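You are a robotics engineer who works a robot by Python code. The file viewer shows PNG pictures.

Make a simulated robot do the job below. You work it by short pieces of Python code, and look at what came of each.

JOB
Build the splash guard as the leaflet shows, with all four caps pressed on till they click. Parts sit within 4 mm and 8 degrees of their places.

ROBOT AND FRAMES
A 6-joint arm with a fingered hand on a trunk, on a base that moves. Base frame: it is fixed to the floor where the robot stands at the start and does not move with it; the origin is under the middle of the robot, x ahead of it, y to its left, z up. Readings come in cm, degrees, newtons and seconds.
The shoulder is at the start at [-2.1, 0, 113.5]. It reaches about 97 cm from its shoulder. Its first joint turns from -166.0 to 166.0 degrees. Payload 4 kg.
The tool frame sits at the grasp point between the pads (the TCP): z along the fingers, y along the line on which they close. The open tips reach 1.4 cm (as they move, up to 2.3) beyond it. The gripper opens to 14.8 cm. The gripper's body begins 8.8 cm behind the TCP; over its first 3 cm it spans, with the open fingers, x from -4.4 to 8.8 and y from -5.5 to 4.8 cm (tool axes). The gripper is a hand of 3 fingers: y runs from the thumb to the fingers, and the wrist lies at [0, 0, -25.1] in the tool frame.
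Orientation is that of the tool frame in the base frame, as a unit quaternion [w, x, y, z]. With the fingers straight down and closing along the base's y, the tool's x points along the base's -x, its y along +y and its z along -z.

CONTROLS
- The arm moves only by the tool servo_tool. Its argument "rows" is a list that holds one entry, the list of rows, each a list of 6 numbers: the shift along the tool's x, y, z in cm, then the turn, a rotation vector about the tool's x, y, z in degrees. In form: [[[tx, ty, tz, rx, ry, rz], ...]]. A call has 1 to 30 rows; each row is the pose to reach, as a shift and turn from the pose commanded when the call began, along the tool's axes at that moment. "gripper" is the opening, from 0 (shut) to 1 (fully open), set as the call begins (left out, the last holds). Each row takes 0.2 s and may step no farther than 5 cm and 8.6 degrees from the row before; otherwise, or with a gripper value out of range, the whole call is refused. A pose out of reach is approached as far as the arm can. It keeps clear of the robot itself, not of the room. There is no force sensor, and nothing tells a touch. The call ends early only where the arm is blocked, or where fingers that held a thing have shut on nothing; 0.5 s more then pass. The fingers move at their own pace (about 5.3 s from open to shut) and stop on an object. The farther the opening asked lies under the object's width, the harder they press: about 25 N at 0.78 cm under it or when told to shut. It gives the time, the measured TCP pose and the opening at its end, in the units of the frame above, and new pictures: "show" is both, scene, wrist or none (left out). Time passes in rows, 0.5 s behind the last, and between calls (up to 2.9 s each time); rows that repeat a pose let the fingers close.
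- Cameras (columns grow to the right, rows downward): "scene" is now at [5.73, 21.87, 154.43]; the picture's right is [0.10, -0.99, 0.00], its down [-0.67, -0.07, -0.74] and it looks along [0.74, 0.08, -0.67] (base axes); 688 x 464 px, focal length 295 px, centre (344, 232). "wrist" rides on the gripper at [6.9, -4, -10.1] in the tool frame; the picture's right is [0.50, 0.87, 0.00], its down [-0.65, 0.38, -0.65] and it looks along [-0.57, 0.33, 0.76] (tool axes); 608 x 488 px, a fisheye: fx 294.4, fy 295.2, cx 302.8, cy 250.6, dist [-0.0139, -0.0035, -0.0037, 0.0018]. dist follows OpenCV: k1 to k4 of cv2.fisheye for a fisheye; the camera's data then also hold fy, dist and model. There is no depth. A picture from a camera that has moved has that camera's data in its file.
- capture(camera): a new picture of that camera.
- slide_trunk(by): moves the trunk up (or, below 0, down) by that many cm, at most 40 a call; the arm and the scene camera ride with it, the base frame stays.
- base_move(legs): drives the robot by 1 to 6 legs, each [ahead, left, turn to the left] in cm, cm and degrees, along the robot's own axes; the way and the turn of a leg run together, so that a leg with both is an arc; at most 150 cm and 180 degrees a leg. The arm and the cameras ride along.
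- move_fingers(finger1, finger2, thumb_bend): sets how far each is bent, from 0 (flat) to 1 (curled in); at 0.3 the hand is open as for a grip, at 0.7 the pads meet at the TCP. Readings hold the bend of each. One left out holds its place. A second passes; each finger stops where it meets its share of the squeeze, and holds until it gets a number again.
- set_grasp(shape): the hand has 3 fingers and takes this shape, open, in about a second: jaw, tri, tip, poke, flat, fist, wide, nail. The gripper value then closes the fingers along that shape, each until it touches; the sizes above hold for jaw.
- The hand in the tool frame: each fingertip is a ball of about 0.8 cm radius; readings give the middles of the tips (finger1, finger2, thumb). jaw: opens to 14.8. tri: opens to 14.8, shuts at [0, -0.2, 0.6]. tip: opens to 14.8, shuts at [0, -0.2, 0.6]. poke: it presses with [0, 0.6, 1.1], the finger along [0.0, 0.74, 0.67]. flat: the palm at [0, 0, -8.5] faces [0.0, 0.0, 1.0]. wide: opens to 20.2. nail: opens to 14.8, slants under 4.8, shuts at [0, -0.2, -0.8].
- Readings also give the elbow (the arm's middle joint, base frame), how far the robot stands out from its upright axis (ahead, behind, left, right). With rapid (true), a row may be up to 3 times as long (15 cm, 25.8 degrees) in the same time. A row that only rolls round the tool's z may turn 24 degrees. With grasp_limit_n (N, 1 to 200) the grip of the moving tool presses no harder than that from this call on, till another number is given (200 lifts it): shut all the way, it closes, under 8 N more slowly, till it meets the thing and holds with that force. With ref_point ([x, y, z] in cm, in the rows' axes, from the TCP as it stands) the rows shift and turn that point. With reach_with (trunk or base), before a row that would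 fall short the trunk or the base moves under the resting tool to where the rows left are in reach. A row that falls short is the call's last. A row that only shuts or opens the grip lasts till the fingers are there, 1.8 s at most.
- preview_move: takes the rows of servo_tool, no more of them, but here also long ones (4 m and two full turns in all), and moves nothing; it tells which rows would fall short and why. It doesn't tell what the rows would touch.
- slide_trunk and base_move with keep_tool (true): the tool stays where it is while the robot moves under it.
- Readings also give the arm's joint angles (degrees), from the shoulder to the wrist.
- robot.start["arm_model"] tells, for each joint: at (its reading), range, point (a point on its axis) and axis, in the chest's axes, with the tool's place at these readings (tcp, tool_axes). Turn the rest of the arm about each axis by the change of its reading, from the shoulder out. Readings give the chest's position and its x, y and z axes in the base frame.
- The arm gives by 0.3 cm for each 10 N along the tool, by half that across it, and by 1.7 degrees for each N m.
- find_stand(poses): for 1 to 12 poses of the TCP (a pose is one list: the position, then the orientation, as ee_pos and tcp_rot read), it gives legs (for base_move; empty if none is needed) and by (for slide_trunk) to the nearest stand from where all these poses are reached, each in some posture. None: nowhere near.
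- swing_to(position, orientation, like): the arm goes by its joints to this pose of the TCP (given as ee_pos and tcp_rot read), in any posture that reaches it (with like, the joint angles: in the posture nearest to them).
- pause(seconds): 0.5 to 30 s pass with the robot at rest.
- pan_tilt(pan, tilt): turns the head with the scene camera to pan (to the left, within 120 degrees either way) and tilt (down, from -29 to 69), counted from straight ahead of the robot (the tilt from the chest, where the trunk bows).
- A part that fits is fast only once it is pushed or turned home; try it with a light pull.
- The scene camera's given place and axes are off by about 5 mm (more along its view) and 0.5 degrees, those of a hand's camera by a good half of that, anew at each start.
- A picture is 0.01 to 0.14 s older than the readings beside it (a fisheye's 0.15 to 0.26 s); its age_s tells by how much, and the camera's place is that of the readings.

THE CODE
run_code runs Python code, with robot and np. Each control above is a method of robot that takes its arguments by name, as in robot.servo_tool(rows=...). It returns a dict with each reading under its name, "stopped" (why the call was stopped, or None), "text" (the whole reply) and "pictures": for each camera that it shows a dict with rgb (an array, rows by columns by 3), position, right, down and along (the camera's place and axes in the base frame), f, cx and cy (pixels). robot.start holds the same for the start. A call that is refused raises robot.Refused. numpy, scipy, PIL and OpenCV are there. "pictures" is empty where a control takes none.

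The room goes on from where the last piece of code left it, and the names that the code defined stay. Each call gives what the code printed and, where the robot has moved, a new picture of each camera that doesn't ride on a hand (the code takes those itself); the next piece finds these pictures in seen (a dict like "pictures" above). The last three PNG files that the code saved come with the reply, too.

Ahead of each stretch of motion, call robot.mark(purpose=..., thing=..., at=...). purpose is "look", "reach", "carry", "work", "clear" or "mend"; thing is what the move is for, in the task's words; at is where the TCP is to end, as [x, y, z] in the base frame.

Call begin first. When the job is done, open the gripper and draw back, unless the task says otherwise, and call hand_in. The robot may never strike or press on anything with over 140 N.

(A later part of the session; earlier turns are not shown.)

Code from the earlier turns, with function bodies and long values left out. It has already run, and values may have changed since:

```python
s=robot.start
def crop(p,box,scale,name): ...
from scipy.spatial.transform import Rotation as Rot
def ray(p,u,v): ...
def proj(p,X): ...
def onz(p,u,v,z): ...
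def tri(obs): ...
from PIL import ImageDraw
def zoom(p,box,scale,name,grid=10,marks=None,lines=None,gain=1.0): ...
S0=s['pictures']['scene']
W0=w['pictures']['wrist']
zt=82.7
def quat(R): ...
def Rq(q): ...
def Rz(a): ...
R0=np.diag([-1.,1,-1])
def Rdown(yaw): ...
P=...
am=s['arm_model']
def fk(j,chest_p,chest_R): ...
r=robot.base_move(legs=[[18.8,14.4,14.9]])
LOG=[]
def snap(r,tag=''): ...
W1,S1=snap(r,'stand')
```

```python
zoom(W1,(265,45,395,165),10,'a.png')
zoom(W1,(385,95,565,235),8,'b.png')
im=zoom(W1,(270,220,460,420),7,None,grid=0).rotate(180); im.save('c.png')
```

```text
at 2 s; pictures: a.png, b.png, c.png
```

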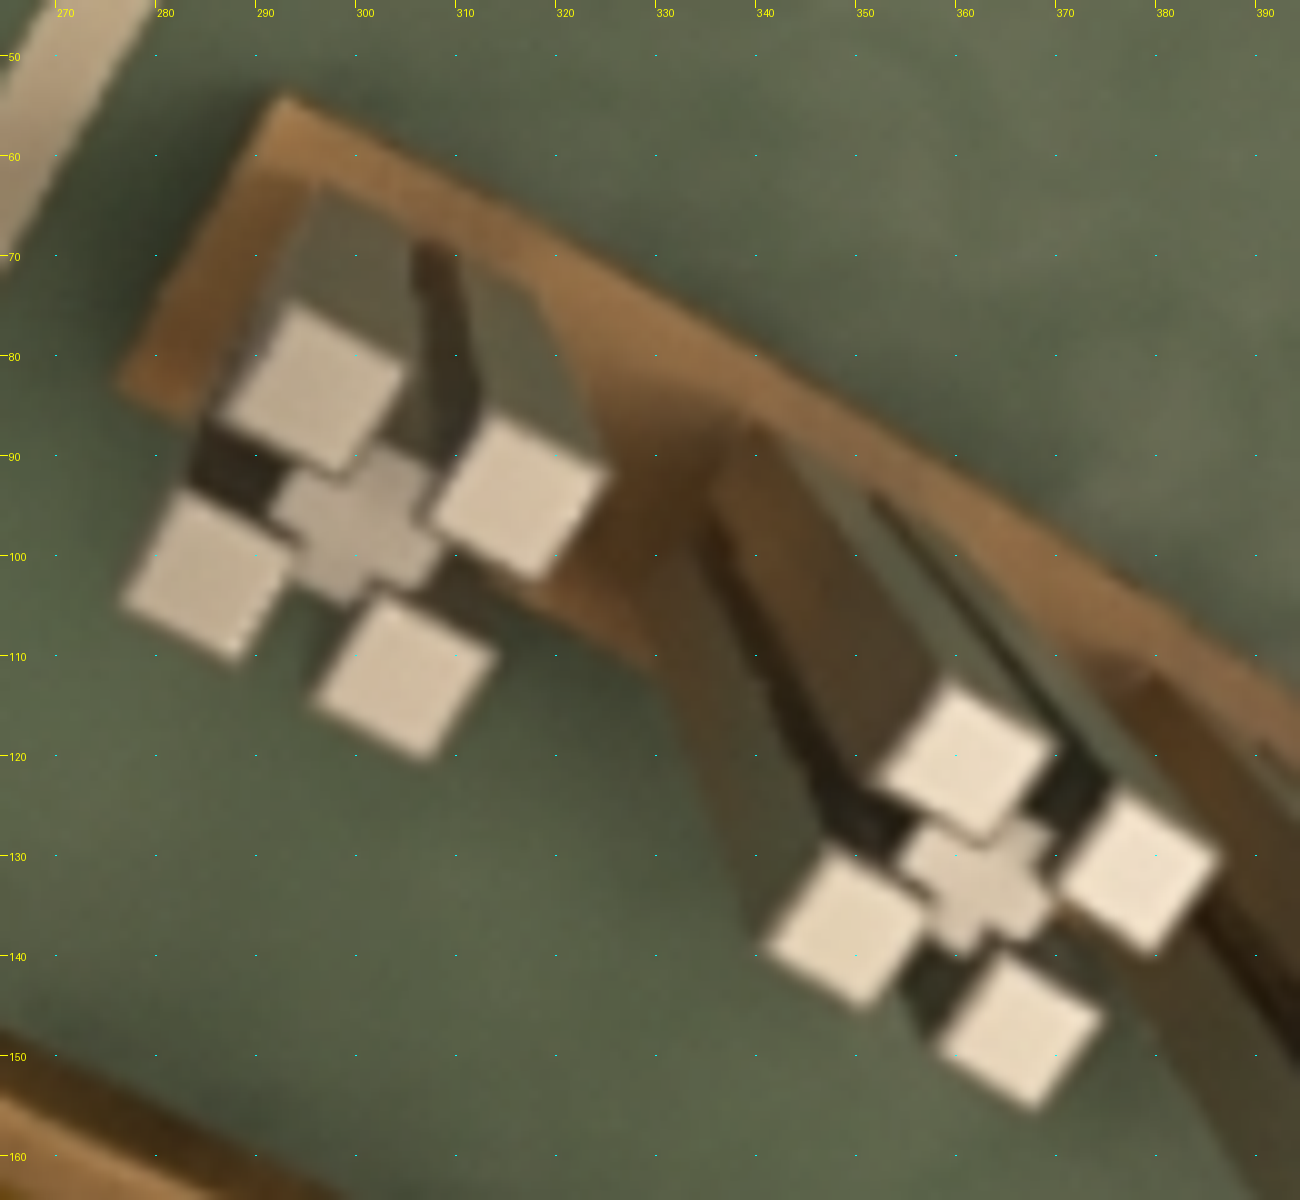

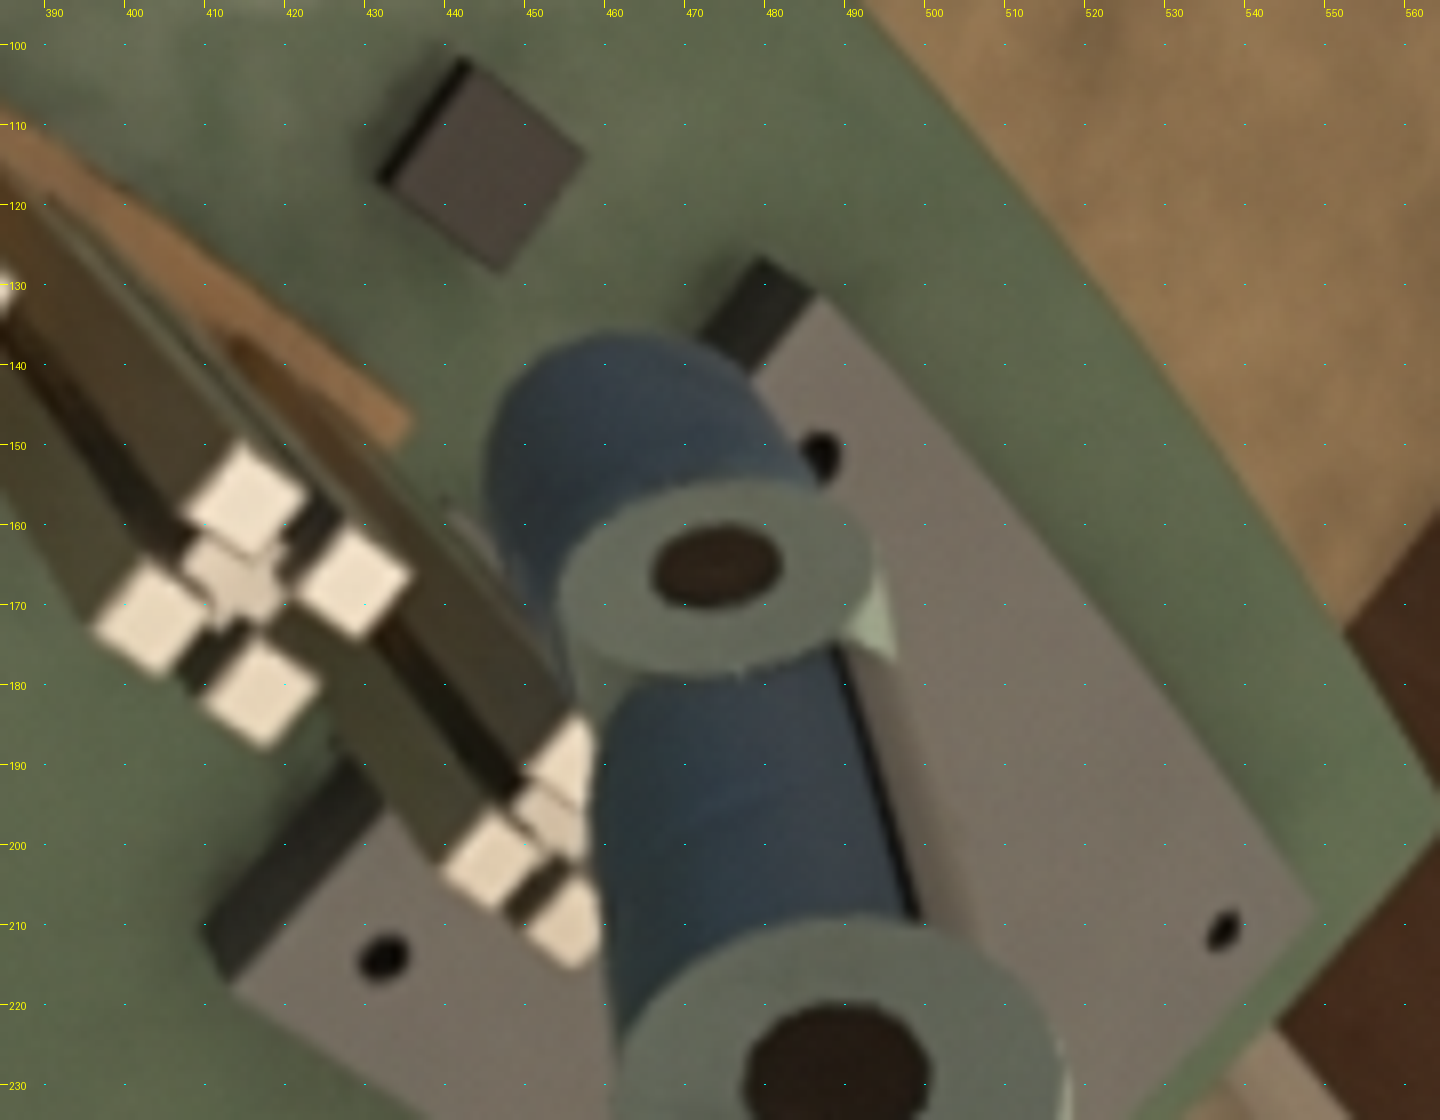

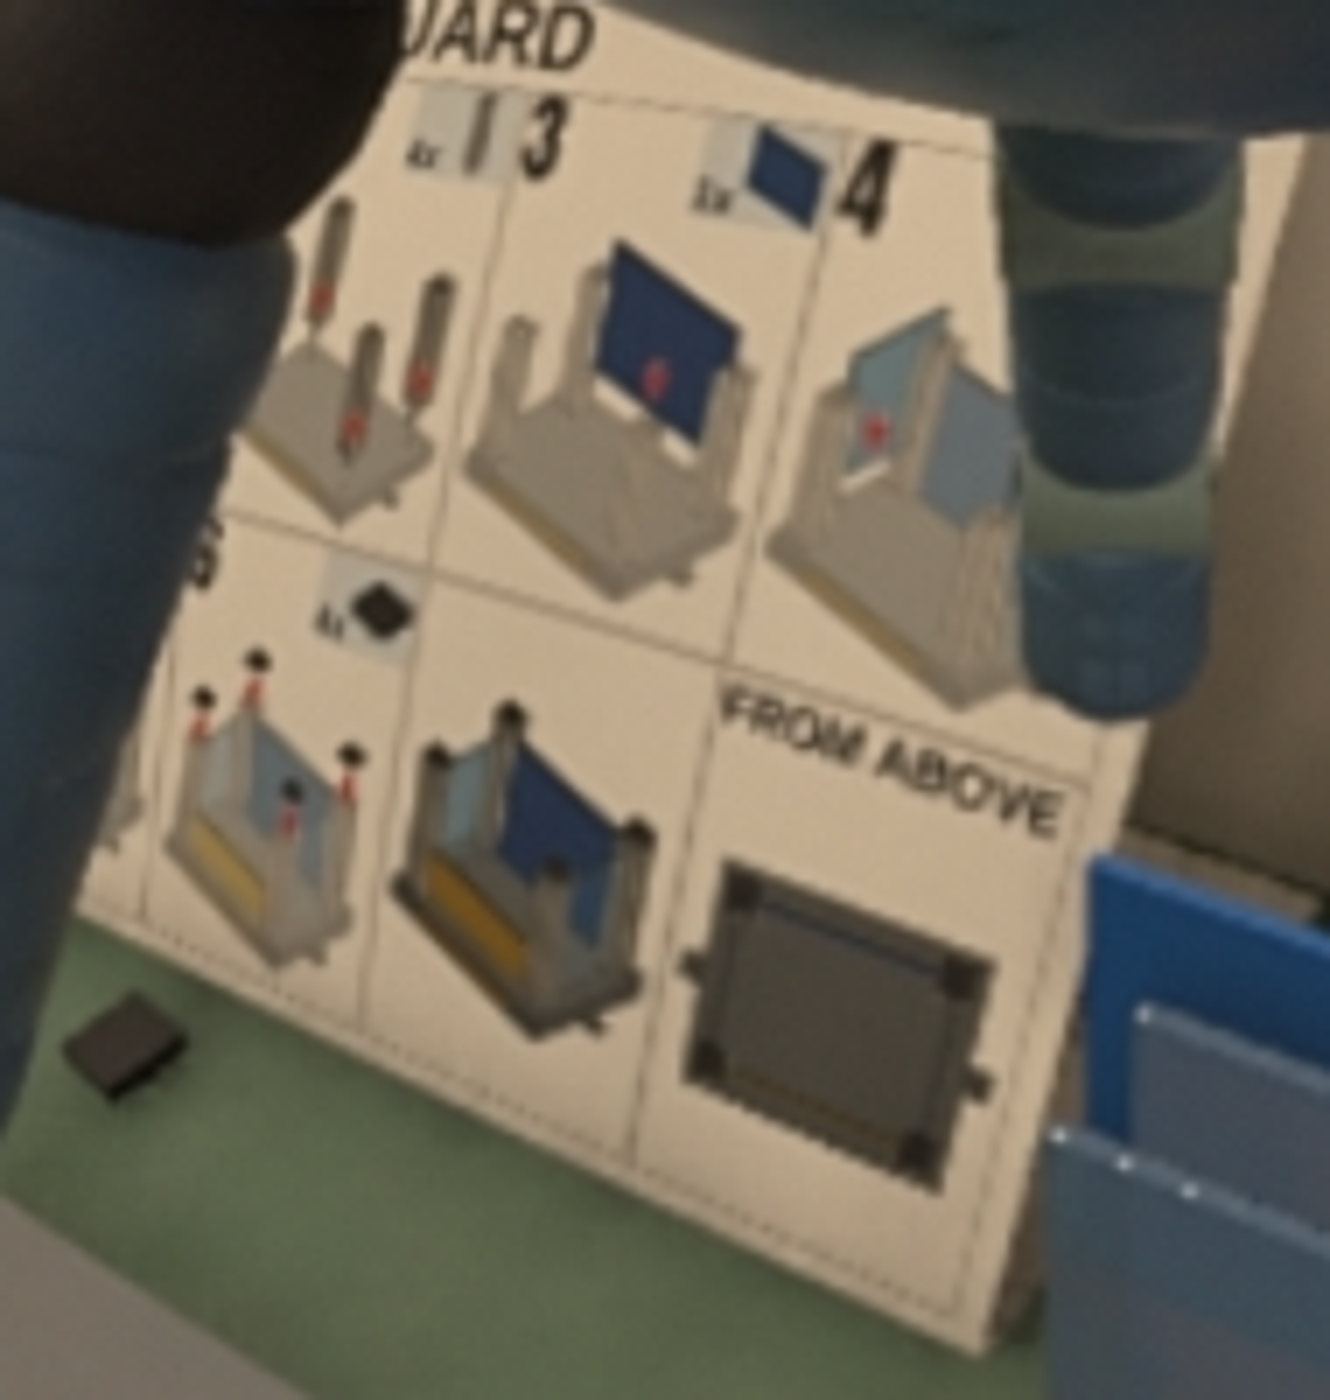

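```python
zoom(S1,(285,300,425,435),10,'a.png')
zoom(S1,(420,255,600,455),7,'b.png')
zoom(S1,(295,188,465,312),8,'c.png',grid=0)
```

```text
at 2 s; pictures: a.png, b.png, c.png
```

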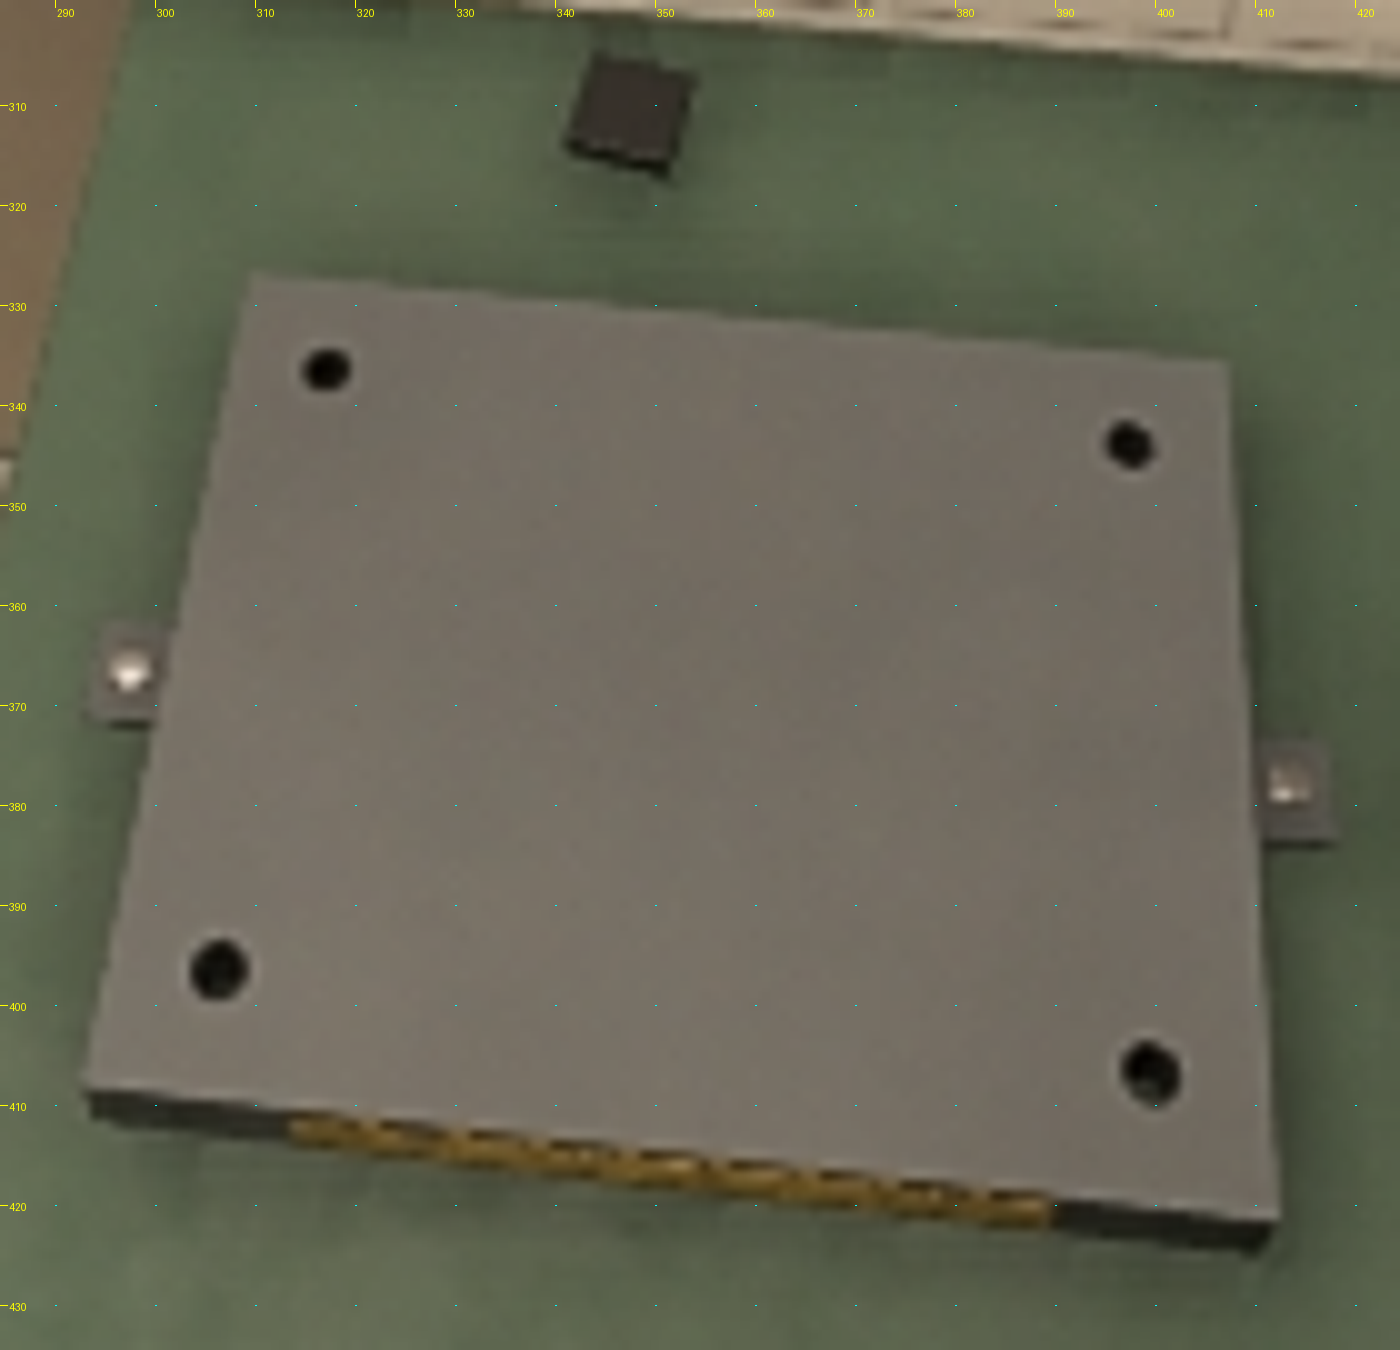

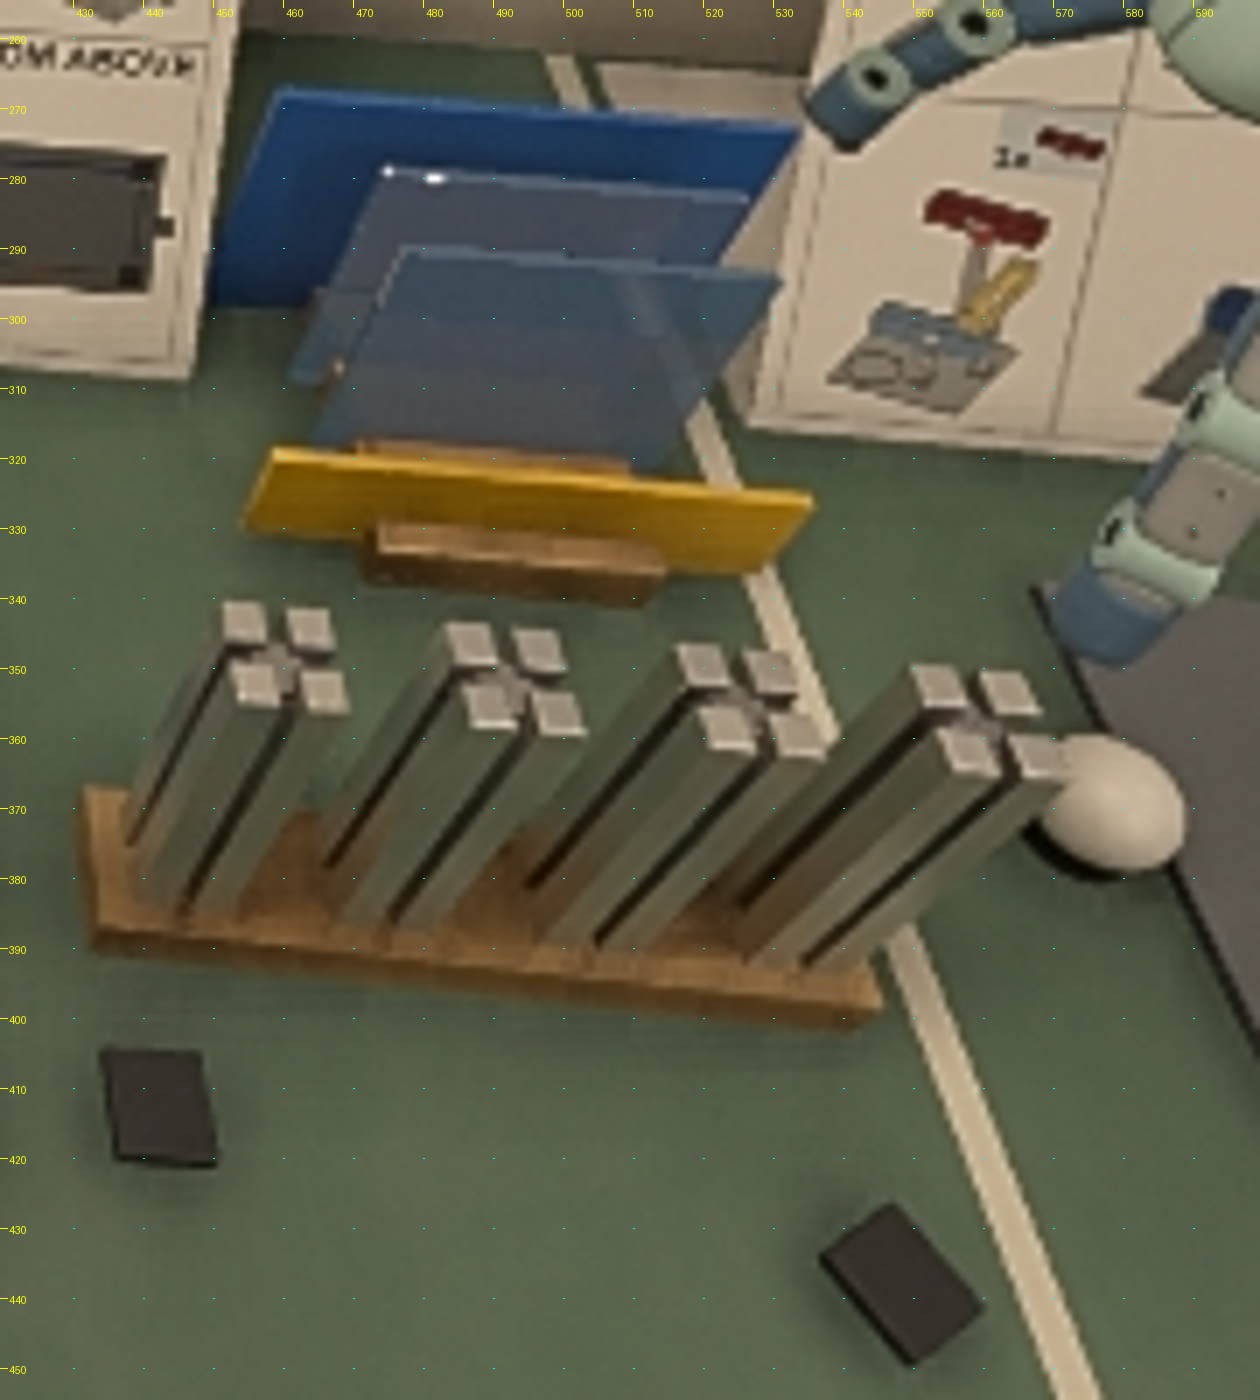

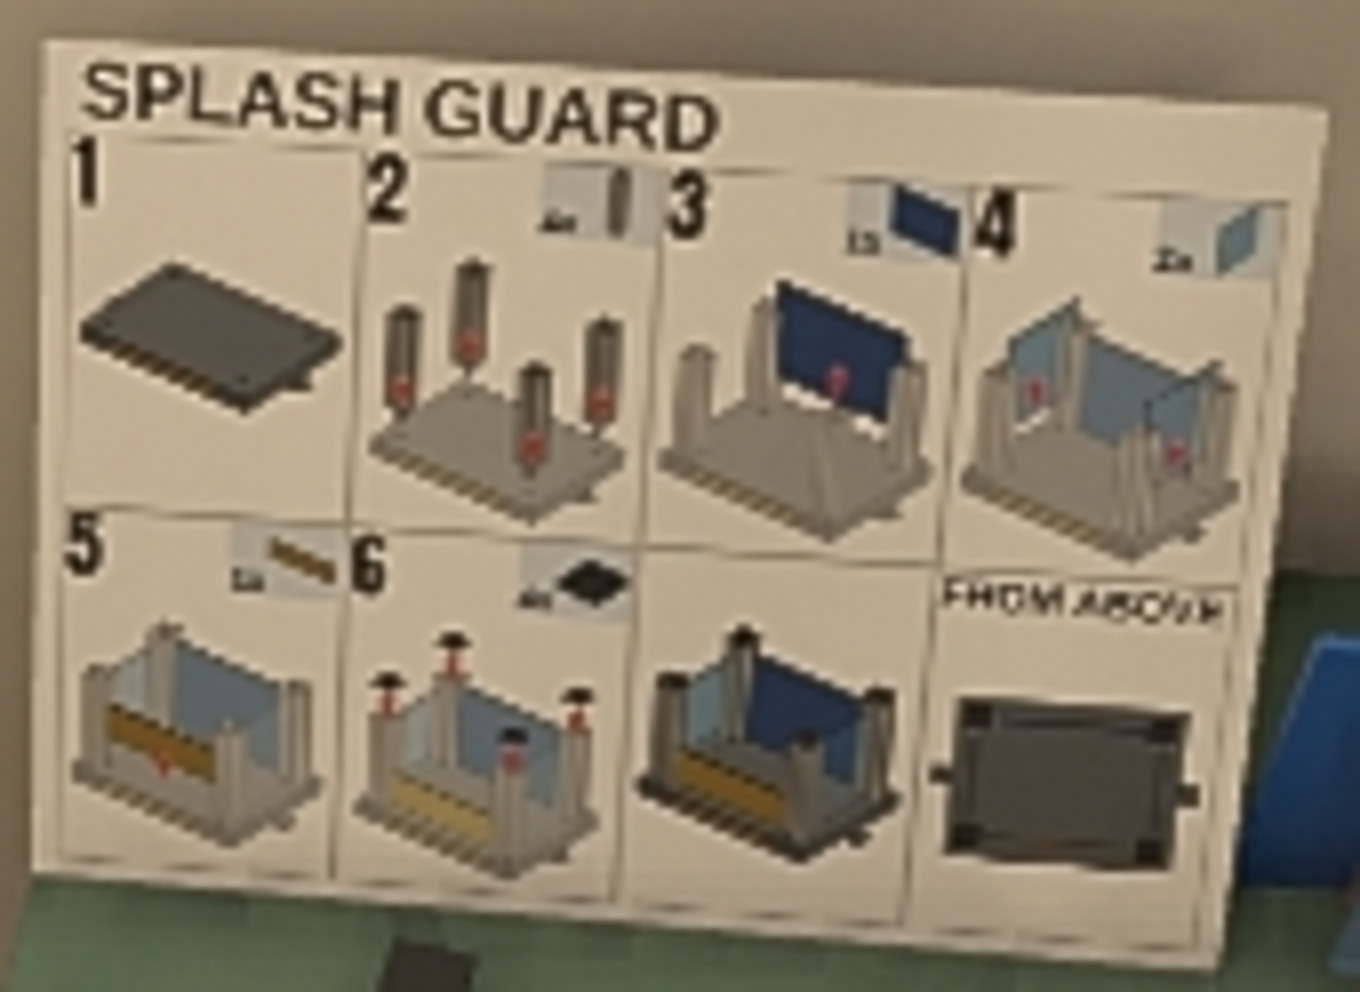

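```python
from scipy.ndimage import map_coordinates, gaussian_filter
TH=14.8; RT=Rz(TH)   # table frame: p_base = RT @ p_table
def rv(v): return Rot.from_rotvec(np.radians(v)).as_matrix()
PAR={}; PRI={}
def addpar(n,v,sig,mean=None):
    PAR[n]=np.array(v,float); PRI[n]=(np.array(v if mean is None else mean,float),np.ones(len(v))*np.array(sig,float))
addpar('cw',[0]*6,[.3,.3,.4,.3,.3,.3]); addpar('cs',[0]*6,[.5,.5,.8,.5,.5,.5])
def camraw(i,c):
    p=LOG[i][c]; R=np.stack([p['right'],p['down'],p['along']],1); U,_,Vt=np.linalg.svd(R)
    return RT.T@np.array(p['position'],float),RT.T@U@Vt
_cr={}
def campose(i,c,P=None):
    P=P or PAR
    if (i,c) not in _cr: _cr[(i,c)]=camraw(i,c)
    t,R=_cr[(i,c)]; k=P['c'+c]; n='v%s%d'%(c,i)
    if n not in PAR: addpar(n,[0]*6,[.05,.05,.05,.08,.08,.08])
    e=P.get(n,PAR[n])
    return t+R@k[:3]+e[:3], rv(e[3:])@R@rv(k[3:])
def cam(i,c,P=None):
    t,R=campose(i,c,P); p=dict(LOG[i][c]); p.update(position=t,right=R[:,0],down=R[:,1],along=R[:,2]); return p
def rays_c(p,uv):
    uv=np.atleast_2d(uv).astype(float)
    if p.get('model')=='fisheye':
        xd=(uv[:,0]-p['cx'])/p['f']; yd=(uv[:,1]-p['cy'])/p['fy']; td=np.maximum(np.hypot(xd,yd),1e-9); k=p['dist']; t=td.copy()
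        for i in range(15): t=td/(1+k[0]*t**2+k[1]*t**4+k[2]*t**6+k[3]*t**8)
        return np.stack([np.sin(t)*xd/td,np.sin(t)*yd/td,np.cos(t)],1)
    d=np.stack([(uv[:,0]-p['cx'])/p['f'],(uv[:,1]-p['cy'])/p['f'],np.ones(len(uv))],1)
    return d/np.linalg.norm(d,axis=1)[:,None]
OBS={}
def addpt(i,c,key,fn,uv,sig=.25):
    OBS[(i,c,key)]=dict(i=i,c=c,fn=fn,uv=np.atleast_2d(uv),d=rays_c(LOG[i][c],uv),sig=sig,kind='p')
def addln(i,c,key,fn,uv,sig=.25):
    uv=np.atleast_2d(uv)
    OBS[(i,c,key)]=dict(i=i,c=c,fn=fn,uv=uv,d=rays_c(LOG[i][c],uv),sig=sig*max(1,np.sqrt(len(uv)/4)),kind='l')
def resid(o,P,cc):
    k=(o['i'],o['c'])
    if k not in cc: cc[k]=campose(*k,P)
    t,R=cc[k]; X=(np.atleast_2d(o['fn'](P))-t)@R
    if o['kind']=='p':
        X=X/np.linalg.norm(X,axis=1)[:,None]; return ((X-o['d'])*295).ravel()
    n=np.cross(X[0],X[1]); n/=np.linalg.norm(n); return o['d']@n*295
def solve(free=None,keys=None,verbose=True):
    keys=list(OBS) if keys is None else keys
    for k in keys: campose(k[0],k[1])
    free=list(PAR) if free is None else free
    sl={};n=0
    for f in free: sl[f]=slice(n,n+len(PAR[f])); n+=len(PAR[f])
    class Spy(dict):
        def __getitem__(s,k): s.used.add(k); return dict.__getitem__(s,k)
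        def get(s,k,d=None): s.used.add(k); return dict.get(s,k,d)
    dep={f:[] for f in free}; rs={}; m=0
    for k in keys:
        sp=Spy(PAR); sp.used=set(); L=len(resid(OBS[k],sp,{})); rs[k]=slice(m,m+L); m+=L
        for f in sp.used:
            if f in dep: dep[f].append(k)
    for it in range(8):
        cc={}; r0=np.concatenate([resid(OBS[k],PAR,cc) for k in keys]); sg=np.concatenate([np.full(rs[k].stop-rs[k].start,OBS[k]['sig']) for k in keys])
        J=np.zeros((m,n))
        for f in free:
            for j in range(len(PAR[f])):
                P=dict(PAR); P[f]=PAR[f].copy(); P[f][j]+=1e-4; c2={} if f[0] in 'cv' else cc
                for k in dep[f]: J[rs[k],sl[f].start+j]=(resid(OBS[k],P,c2)-r0[rs[k]])/1e-4
        wt=1/sg/np.sqrt(1+(r0/(.8 if it>1 else 5))**2)
        x=np.concatenate([PAR[f] for f in free]); mu=np.concatenate([PRI[f][0] for f in free]); ps=np.concatenate([PRI[f][1] for f in free])
        A=(J*wt[:,None]); H=A.T@A+np.diag(1/ps**2); g=A.T@(r0*wt)+(x-mu)/ps**2
        dx=-np.linalg.solve(H,g)
        for f in free: PAR[f]=PAR[f]+dx[sl[f]]
        if it>2 and np.abs(dx).max()<2e-3: break
    sd=np.sqrt(np.diag(np.linalg.inv(H)))
    global SD; SD={f:sd[sl[f]] for f in free}
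    if verbose: print('rms px',np.sqrt(np.mean(r0**2)).round(3),'median',np.median(np.abs(r0)).round(3),'n',m)
def show(*names):
    for n in names: print(n,PAR[n],'+-',SD.get(n))
def blob(p,uv,rad,dark=True):
    g=p['rgb'].astype(float).mean(2); u,v=uv
    for it in range(4):
        yy,xx=np.mgrid[-rad:rad+.01:.25,-rad:rad+.01:.25]; m=xx**2+yy**2<=rad**2
        a=map_coordinates(g,[v+yy,u+xx],order=1)
        if dark: a=-a
        lo,hi=np.percentile(a[m],25),np.percentile(a[m],97); wgt=np.clip((a-lo)/(hi-lo)*3-1,0,1)*m
        u+=(wgt*xx).sum()/wgt.sum(); v+=(wgt*yy).sum()/wgt.sum()
    return np.array([u,v])
def edge(p,A,B,rng=2.5,step=2.,trim=(.1,.9),thr=5,mask=None,pol=0,nmax=30):
    ab=proj(p,[A,B]); n=int(np.clip(np.linalg.norm(ab[1]-ab[0])*(trim[1]-trim[0])/step,2,nmax))
    ts=np.linspace(trim[0],trim[1],n); X=np.array(A)+ts[:,None]*(np.array(B)-np.array(A))
    uv=proj(p,X); tg=proj(p,X+1e-3*(np.array(B)-np.array(A)))-uv; tg/=np.linalg.norm(tg,axis=1)[:,None]; nr=np.stack([-tg[:,1],tg[:,0]],1)
    img=p['rgb'].astype(float); out=[];offs=[];tt=[]; ss=np.arange(-rng-1.5,rng+1.51,.25)
    for q,t_,n_,t0 in zip(uv,tg,nr,ts):
        if not(3<q[0]<img.shape[1]-4 and 3<q[1]<img.shape[0]-4): continue
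        if mask is not None and mask[int(round(q[1])),int(round(q[0]))]: continue
        pr=0
        for dt in(-1,0,1):
            pts=q+dt*t_+ss[:,None]*n_
            pr=pr+np.stack([map_coordinates(img[:,:,ch],[pts[:,1],pts[:,0]],order=1) for ch in range(3)],1)/3
        gr=gaussian_filter(np.gradient(pr,.25,axis=0),(2,0)); g=np.sqrt((gr**2).mean(1))
        if pol: g=g*(np.sign(gr.mean(1))==pol)
        j=6+np.argmax(g[6:-6])
        if g[j]<thr or g[j]<g[j-1] or g[j]<g[j+1]: continue
        o=ss[j]+.25*.5*(g[j-1]-g[j+1])/(g[j-1]-2*g[j]+g[j+1]-1e-9)
        out.append(q+o*n_);offs.append(o);tt.append(t0)
    out=np.array(out);offs=np.array(offs);tt=np.array(tt)
    if len(out)>=5:
        best=None
        for a in range(len(tt)):
            for b in range(a+2,len(tt)):
                e=np.abs(offs-(offs[a]+(offs[b]-offs[a])*(tt-tt[a])/(tt[b]-tt[a])))<.45
                if best is None or e.sum()>best.sum(): best=e
        out=out[best]
    return out
def addedge(i,c,key,fn,sig=.25,minn=2,**kw):
    A,B=fn(PAR); uv=edge(cam(i,c),A,B,**kw)
    OBS.pop((i,c,key),None)
    if len(uv)>=minn: addln(i,c,key,fn,uv,sig)
    return len(uv)
def seg(p,A,B): return proj(p,np.array(A)+np.linspace(0,1,12)[:,None]*(np.array(B)-np.array(A)))
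def view(i,c,box,scale,name,extra=(),grid=10,gain=1,pre=None,obs=True):
    p=cam(i,c); L=[seg(p,*e) for e in extra]
    im=zoom(p,box,scale,None,grid=grid,lines=L,gain=gain); d=ImageDraw.Draw(im)
    f=lambda u,v:((u+0.5-box[0])*scale,(v+0.5-box[1])*scale)
    for k,o in OBS.items():
        if obs and k[:2]==(i,c) and (pre is None or k[2].startswith(pre)):
            if o['kind']=='l': d.line([f(*q) for q in seg(p,*o['fn'](PAR))],fill=(0,255,0))
            else:
                for q in np.atleast_2d(proj(p,o['fn'](PAR))):
                    x,y=f(*q); d.ellipse([x-4,y-4,x+4,y+4],outline=(0,255,0))
            for q in o['uv']:
                x,y=f(*q); d.rectangle([x-1,y-1,x+1,y+1],fill=(255,0,0))
    if name: im.save(name)
    return im
# plate: centre a,b, top z, yaw ; dims: hole half a, hole half b, half a, half b
addpar('plate',[56.1,33.9,84.7,0],[3,3,3,3]); addpar('pdim',[7,10,9.5,12.5],[.5]*4)
SG=dict(FL=(-1,1),FR=(-1,-1),BL=(1,1),BR=(1,-1))
def pl(P,x,y,z=0): q=P['plate']; return q[:3]+Rz(q[3])@[x,y,z]
def hole(n): return lambda P: pl(P,SG[n][0]*P['pdim'][0],SG[n][1]*P['pdim'][1])
def pedge(n,m): return lambda P: np.array([pl(P,SG[k][0]*P['pdim'][2],SG[k][1]*P['pdim'][3]) for k in(n,m)])
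PE=[('FL','FR'),('FR','BR'),('BR','BL'),('BL','FL')]
for (i,c),H in {(0,'s'):dict(FL=(221,351.5),FR=(304,339.5),BL=(228.7,303),BR=(301.3,293.5)),(1,'s'):dict(FL=(306.4,396.4),FR=(399.6,406.8),BL=(317,336.4),BR=(397.4,344)),(1,'w'):dict(BR=(432.4,214),FL=(537.4,210.7)),(0,'w'):dict(FL=(546,273.6))}.items():
    for n,uv in H.items(): addpt(i,c,'h'+n,hole(n),blob(LOG[i][c],uv,5 if (i,c)!=(0,'w') else 3),.15)
# posts in rack: top centre a,b,z, yaw
addpar('postd',[1.5,.4],[.1,.1])
for k,b in enumerate([-5.2,1.1,7.4,13.7]): addpar('rp%d'%k,[56.1,b,98.3,0,0,0],[3,3,3,.2,.2,5])
def body(P,n,X): q=P[n]; return q[:3]+np.array(X,float)@(rv([q[3],q[4],0])@Rz(q[5])).T
def blk(n,s_): return lambda P: body(P,n,[s_[0]*P['postd'].mean(),s_[1]*P['postd'].mean(),0])
init={(1,'w'):{0:dict(FR=(295.8,83.2),FL=(316.2,94),BR=(285.3,102),BL=(305,112.4)),1:dict(FR=(361,120.5),FL=(378,131.5),BR=(349,137.5),BL=(366.4,147.6)),2:dict(FR=(415,157),FL=(428.5,167.4),BR=(403.5,171.8),BL=(417,181)),3:dict(BR=(446,202))},
(1,'s'):{3:dict(BL=(454.3,343.3),BR=(463.7,344.3),FL=(456,352.3),FR=(465.7,353.2)),2:dict(BL=(486.7,346.3),BR=(496.3,347.2),FL=(489.4,355.4),FR=(499.3,356.3)),1:dict(BL=(519.7,349.4),BR=(529.4,350.3),FL=(523.4,358.6),FR=(533.3,359.6)),0:dict(BL=(553.6,352.4),BR=(563.4,353.3),FL=(557.8,361.7))},
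(0,'s'):{3:dict(BL=(335.2,274.4),BR=(342.7,273.6),FL=(336.4,280.6),FR=(344,279.6)),2:dict(BL=(360.6,271.4),BR=(367.9,270.6),FL=(362.2,277.5),FR=(369.6,276.5)),1:dict(BL=(385.3,268.4),BR=(392.6,267.5),FL=(387.4,274.3),FR=(394.8,273.4)),0:dict(BL=(409.7,265.4),BR=(416.7,264.4),FL=(412,271.2),FR=(419,270.3))}}
for (i,c),D in init.items():
    for k,B in D.items():
        for n,uv in B.items(): addpt(i,c,'rp%d%s'%(k,n),blk('rp%d'%k,SG[n]),uv,.3)
addpt(0,'w','rp0FR',blk('rp0',SG['FR']),(385.7,318.8),.5);addpt(0,'w','rp0FL',blk('rp0',SG['FL']),(396,320),.5);addpt(0,'w','rp1FR',blk('rp1',SG['FR']),(419.7,323),.5);addpt(0,'w','rp1FL',blk('rp1',SG['FL']),(429,324),.5)
solve(); show('cw','cs','plate','pdim','postd','rp0','rp1','rp2','rp3')
for i in(0,1):
    for e in PE: addedge(i,'s','pe'+e[0]+e[1],pedge(*e),rng=1.5,trim=(.03,.17) if e==('FL','FR') else (.05,.95))
addedge(1,'w','peFLFR',pedge('FL','FR'),thr=3)
solve(); show(*PAR)
view(1,'w',(265,45,565,265),4.5,'a.png'); view(1,'s',(285,300,585,435),5,'b.png')
```

```text
rms px 0.087 median 0.042 n 177
cw [-0.01  0.1  -0.28  0.04 -0.02 -0.1 ] +- [0.28 0.26 0.33 0.17 0.16 0.15]
cs [ 0.47  0.44  0.68 -0.06 -0.5  -0.23] +- [0.24 0.31 0.32 0.2  0.18 0.16]
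plate [55.72 33.95 84.43  0.44] +- [0.29 0.27 0.4  0.19]
pdim [ 6.99  9.99  9.5  12.5 ] +- [0.03 0.05 0.5  0.5 ]
postd [1.46 0.36] +- [0.07 0.07]
rp0 [56.02 -4.79 98.4   0.01 -0.01  0.67] +- [0.31 0.28 0.34 0.2  0.2  0.55]
rp1 [56.    1.37 98.35 -0.    0.01  0.78] +- [0.3  0.27 0.34 0.2  0.2  0.57]
rp2 [55.96  7.57 98.33  0.   -0.    0.55] +- [0.29 0.26 0.34 0.2  0.2  0.63]
rp3 [55.89 13.78 98.35  0.01  0.    0.27] +- [0.29 0.26 0.34 0.2  0.2  1.09]
rms px 0.103 median 0.061 n 396
cw [-0.    0.1  -0.27  0.08 -0.03 -0.1 ] +- [0.27 0.26 0.33 0.15 0.15 0.15]
cs [ 0.49  0.43  0.69 -0.08 -0.52 -0.22] +- [0.24 0.3  0.32 0.18 0.17 0.15]
plate [55.71 33.95 84.38  0.45] +- [0.29 0.27 0.38 0.18]
pdim [ 6.99 10.    9.48 12.48] +- [0.03 0.05 0.05 0.06]
postd [1.46 0.36] +- [0.07 0.07]
rp0 [56.01 -4.8  98.37  0.01 -0.01  0.66] +- [0.31 0.28 0.34 0.2  0.2  0.55]
rp1 [55.99  1.37 98.32 -0.    0.01  0.78] +- [0.3  0.27 0.34 0.2  0.2  0.57]
rp2 [55.95  7.57 98.3   0.    0.    0.54] +- [0.29 0.26 0.34 0.2  0.2  0.63]
rp3 [55.89 13.78 98.32  0.01  0.    0.28] +- [0.29 0.26 0.34 0.2  0.2  1.08]
vs0 [-0.   -0.01  0.01 -0.01 -0.02  0.01] +- [0.05 0.05 0.05 0.07 0.07 0.06]
vs1 [-0.    0.   -0.01  0.01  0.02  0.  ] +- [0.05 0.05 0.05 0.07 0.07 0.06]
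vw1 [ 0.02 -0.01  0.01  0.   -0.03 -0.04] +- [0.05 0.05 0.05 0.07 0.08 0.07]
vw0 [-0.02  0.01 -0.01 -0.    0.03  0.04] +- [0.05 0.05 0.05 0.06 0.08 0.07]
at 2 s; pictures: a.png, b.png
```

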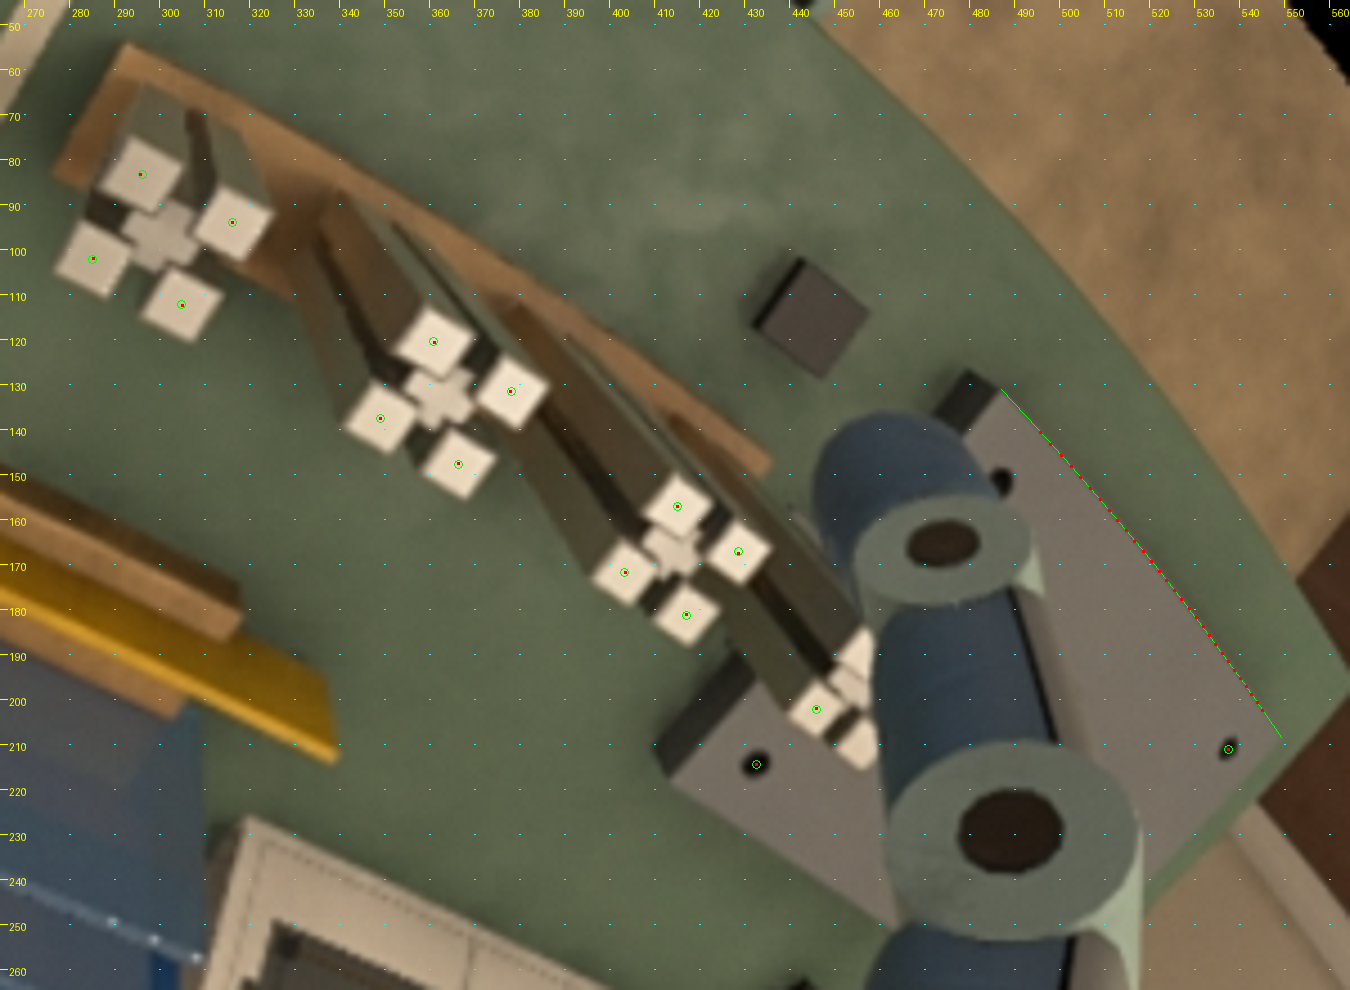

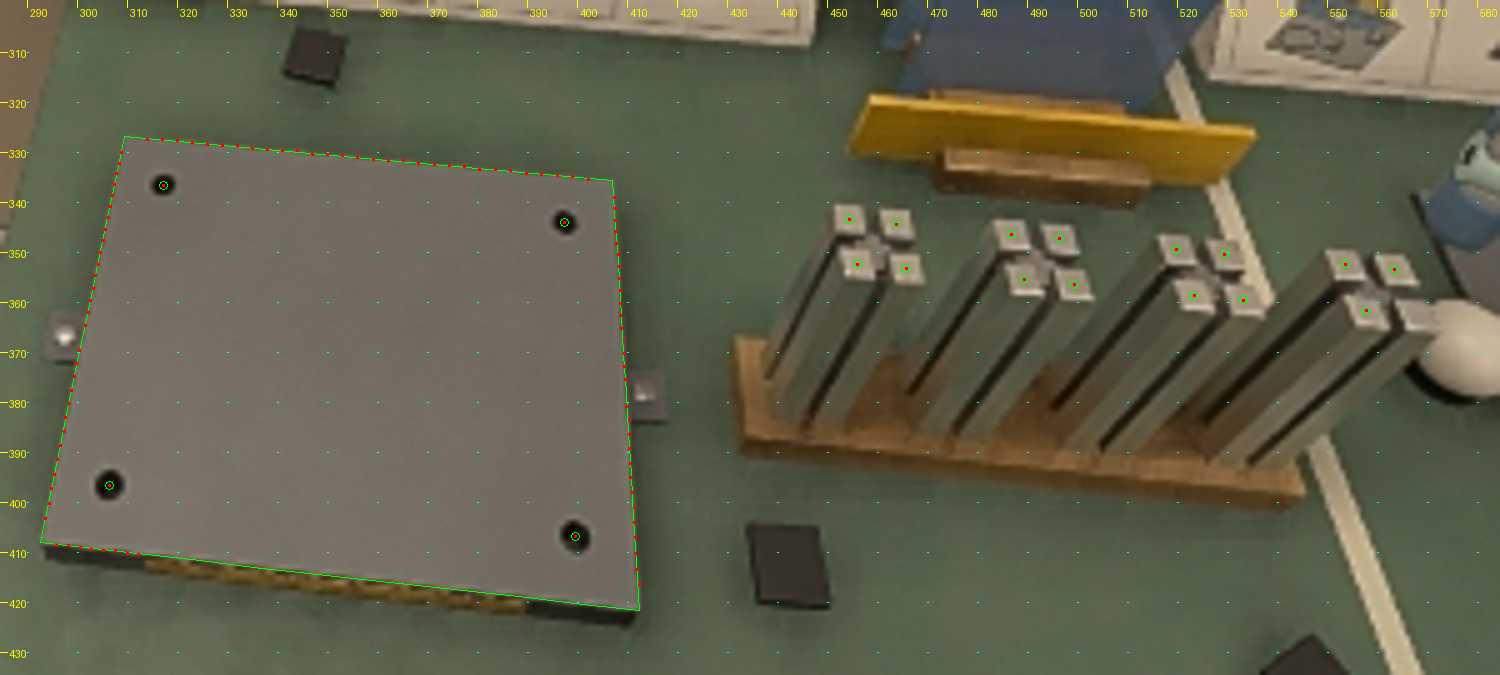

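```python
np.set_printoptions(precision=4,suppress=True)
for i in(0,1): print(camraw(i,'w')[1][2], camraw(i,'s')[1][2])
np.set_printoptions(precision=2,suppress=True)
PRI['pdim']=(np.array([7,10,9.5,12.5]),np.array([.003,.003,.03,.03])); solve()
c0,c1,w0,w1=cam(0,'s'),cam(1,'s'),cam(0,'w'),cam(1,'w')
zoom(W1,(170,130,350,310),7.5,'a.png')
for n,o in dict(blueTL=[(c0,344.3,220.8),(c1,459.4,267.6),(w1,303.5,295)],blueTR=[(c0,402.4,215),(c1,533.8,273),(w1,178.5,247.5)],
 clr2TL=[(c0,356.2,227.2),(c1,475,279),(w1,296.5,274.5)],clr2TR=[(c0,396.3,223),(c1,526.4,283),(w1,207.5,240)],
 clr1TL=[(c0,358.3,235),(c1,477,289.8),(w1,308.5,257.3)],clr1TR=[(c0,399.5,230.3),(c1,531.3,294.3),(w1,214,218.5)],
 yelTL=[(c0,349.5,263),(c1,458.4,319.3),(w1,339.5,212.5)],yelTR=[(c0,409.3,256),(c1,535.6,325.6),(w1,219.5,154)],
 yelBL=[(c0,350,274.2),(c1,454,330),(w1,336.5,196)],
 leafTR=[(c0,336.3,166),(c1,460.5,201),],leafTL=[(c0,191.5,177),(c1,300,192.5)],leafBR=[(c0,343.6,259.7),(c1,446.7,308.6),(w1,319,225.5)],
 leaf2TL=[(c0,404,159.5),(c1,546.5,206)],leaf2BL=[(c0,406.7,252.3),(c1,526.5,315.3),(w1,201,171.5)],
 cap1=[(c0,256.8,277.4),(c1,347.6,310.2),(w1,442.5,269.5)],cap2=[(c0,339.8,335.6),(c1,442,412.3),(w1,445.2,115.3)],cap3=[(c0,419.6,332.8),(c1,548.6,437.6),(w1,333.5,16.5)],
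 plateBRbot=[(w1,409.3,211),(w1,409.3,211.001)]).items():
    try: print(n,*tri(o))
    except Exception as e: pass
Xc=pl(PAR,9.5,-12.5)
print([ (dz,proj(w1,Xc-[0,0,dz])) for dz in(1.5,1.8,2,2.2)])
```

```text
[-0.0001  0.6551 -0.7556] [-0.     -0.7412 -0.6713]
[-0.0005  0.6554 -0.7553] [-0.0005 -0.7419 -0.6705]
rms px 0.103 median 0.061 n 396
blueTL [79.66  9.01 95.33] [array([0.3, 0.6]), array([-0.2,  0.3]), array([-0.4,  1.8])]
blueTR [79.77 -9.41 95.44] [array([0.3, 0.2]), array([-0.2,  0.1]), array([0. , 0.9])]
clr2TL [76.06  5.95 95.6 ] [array([0.4, 0.2]), array([-0.3,  0.1]), array([0. , 0.8])]
clr2TR [76.1  -6.3  95.74] [array([ 0.1, -0. ]), array([-0.1, -0.2]), array([ 0.3, -0.3])]
clr1TL [73.03  5.94 95.2 ] [array([0.1, 0.2]), array([0. , 0.2]), array([-0.2,  1. ])]
clr1TR [73.09 -6.55 95.31] [array([0.4, 0.2]), array([-0.2, -0.3]), array([0.5, 0.3])]
yelTL [69.35  9.03 87.55] [array([0.2, 0.3]), array([0. , 0.1]), array([-0. ,  0.9])]
yelTR [69.24 -9.37 87.85] [array([0.1, 0.2]), array([0.3, 0.6]), array([-0.1,  1.6])]
yelBL [69.22  8.97 82.71] [array([-0.2, -0.1]), array([ 0.1, -0.2]), array([ 0. , -0.6])]
leafTR [ 91.75   9.74 107.75] [array([ 0.1, -0.2]), array([-0.2,  0.3])]
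leafTL [ 90.58  52.07 108.36] [array([-0.1,  0.2]), array([ 0.1, -0.2])]
leafBR [75.81  9.86 82.32] [array([ 0.2, -0. ]), array([-0.2,  0.1]), array([0. , 0.3])]
leaf2TL [ 91.95 -11.79 107.88] [array([-0.2,  0.4]), array([ 0.3, -0.4])]
leaf2BL [ 75.77 -11.39  82.55] [array([ 0.2, -0.1]), array([-0.1,  0.2]), array([0.1, 0.4])]
cap1 [71.69 37.23 83.17] [array([0.1, 0.2]), array([0. , 0.5]), array([-0.3,  1. ])]
cap2 [49.16 14.81 83.12] [array([0.1, 0.2]), array([ 0. , -0.1]), array([0.1, 0.3])]
cap3 [46.86 -5.66 83.27] [array([ 0.1, -0. ]), array([-0.6, -0.5]), array([ 0. , -0.6])]
plateBRbot [ 51.83  -6.98 122.38] [array([-3945.1,  1466.9]), array([-3945.1,  1466.9])]
[(1.5, array([410.33, 213.3 ])), (1.8, array([409.83, 212.31])), (2, array([409.5 , 211.65])), (2.2, array([409.17, 211.  ]))]
at 2 s; pictures: a.png
```

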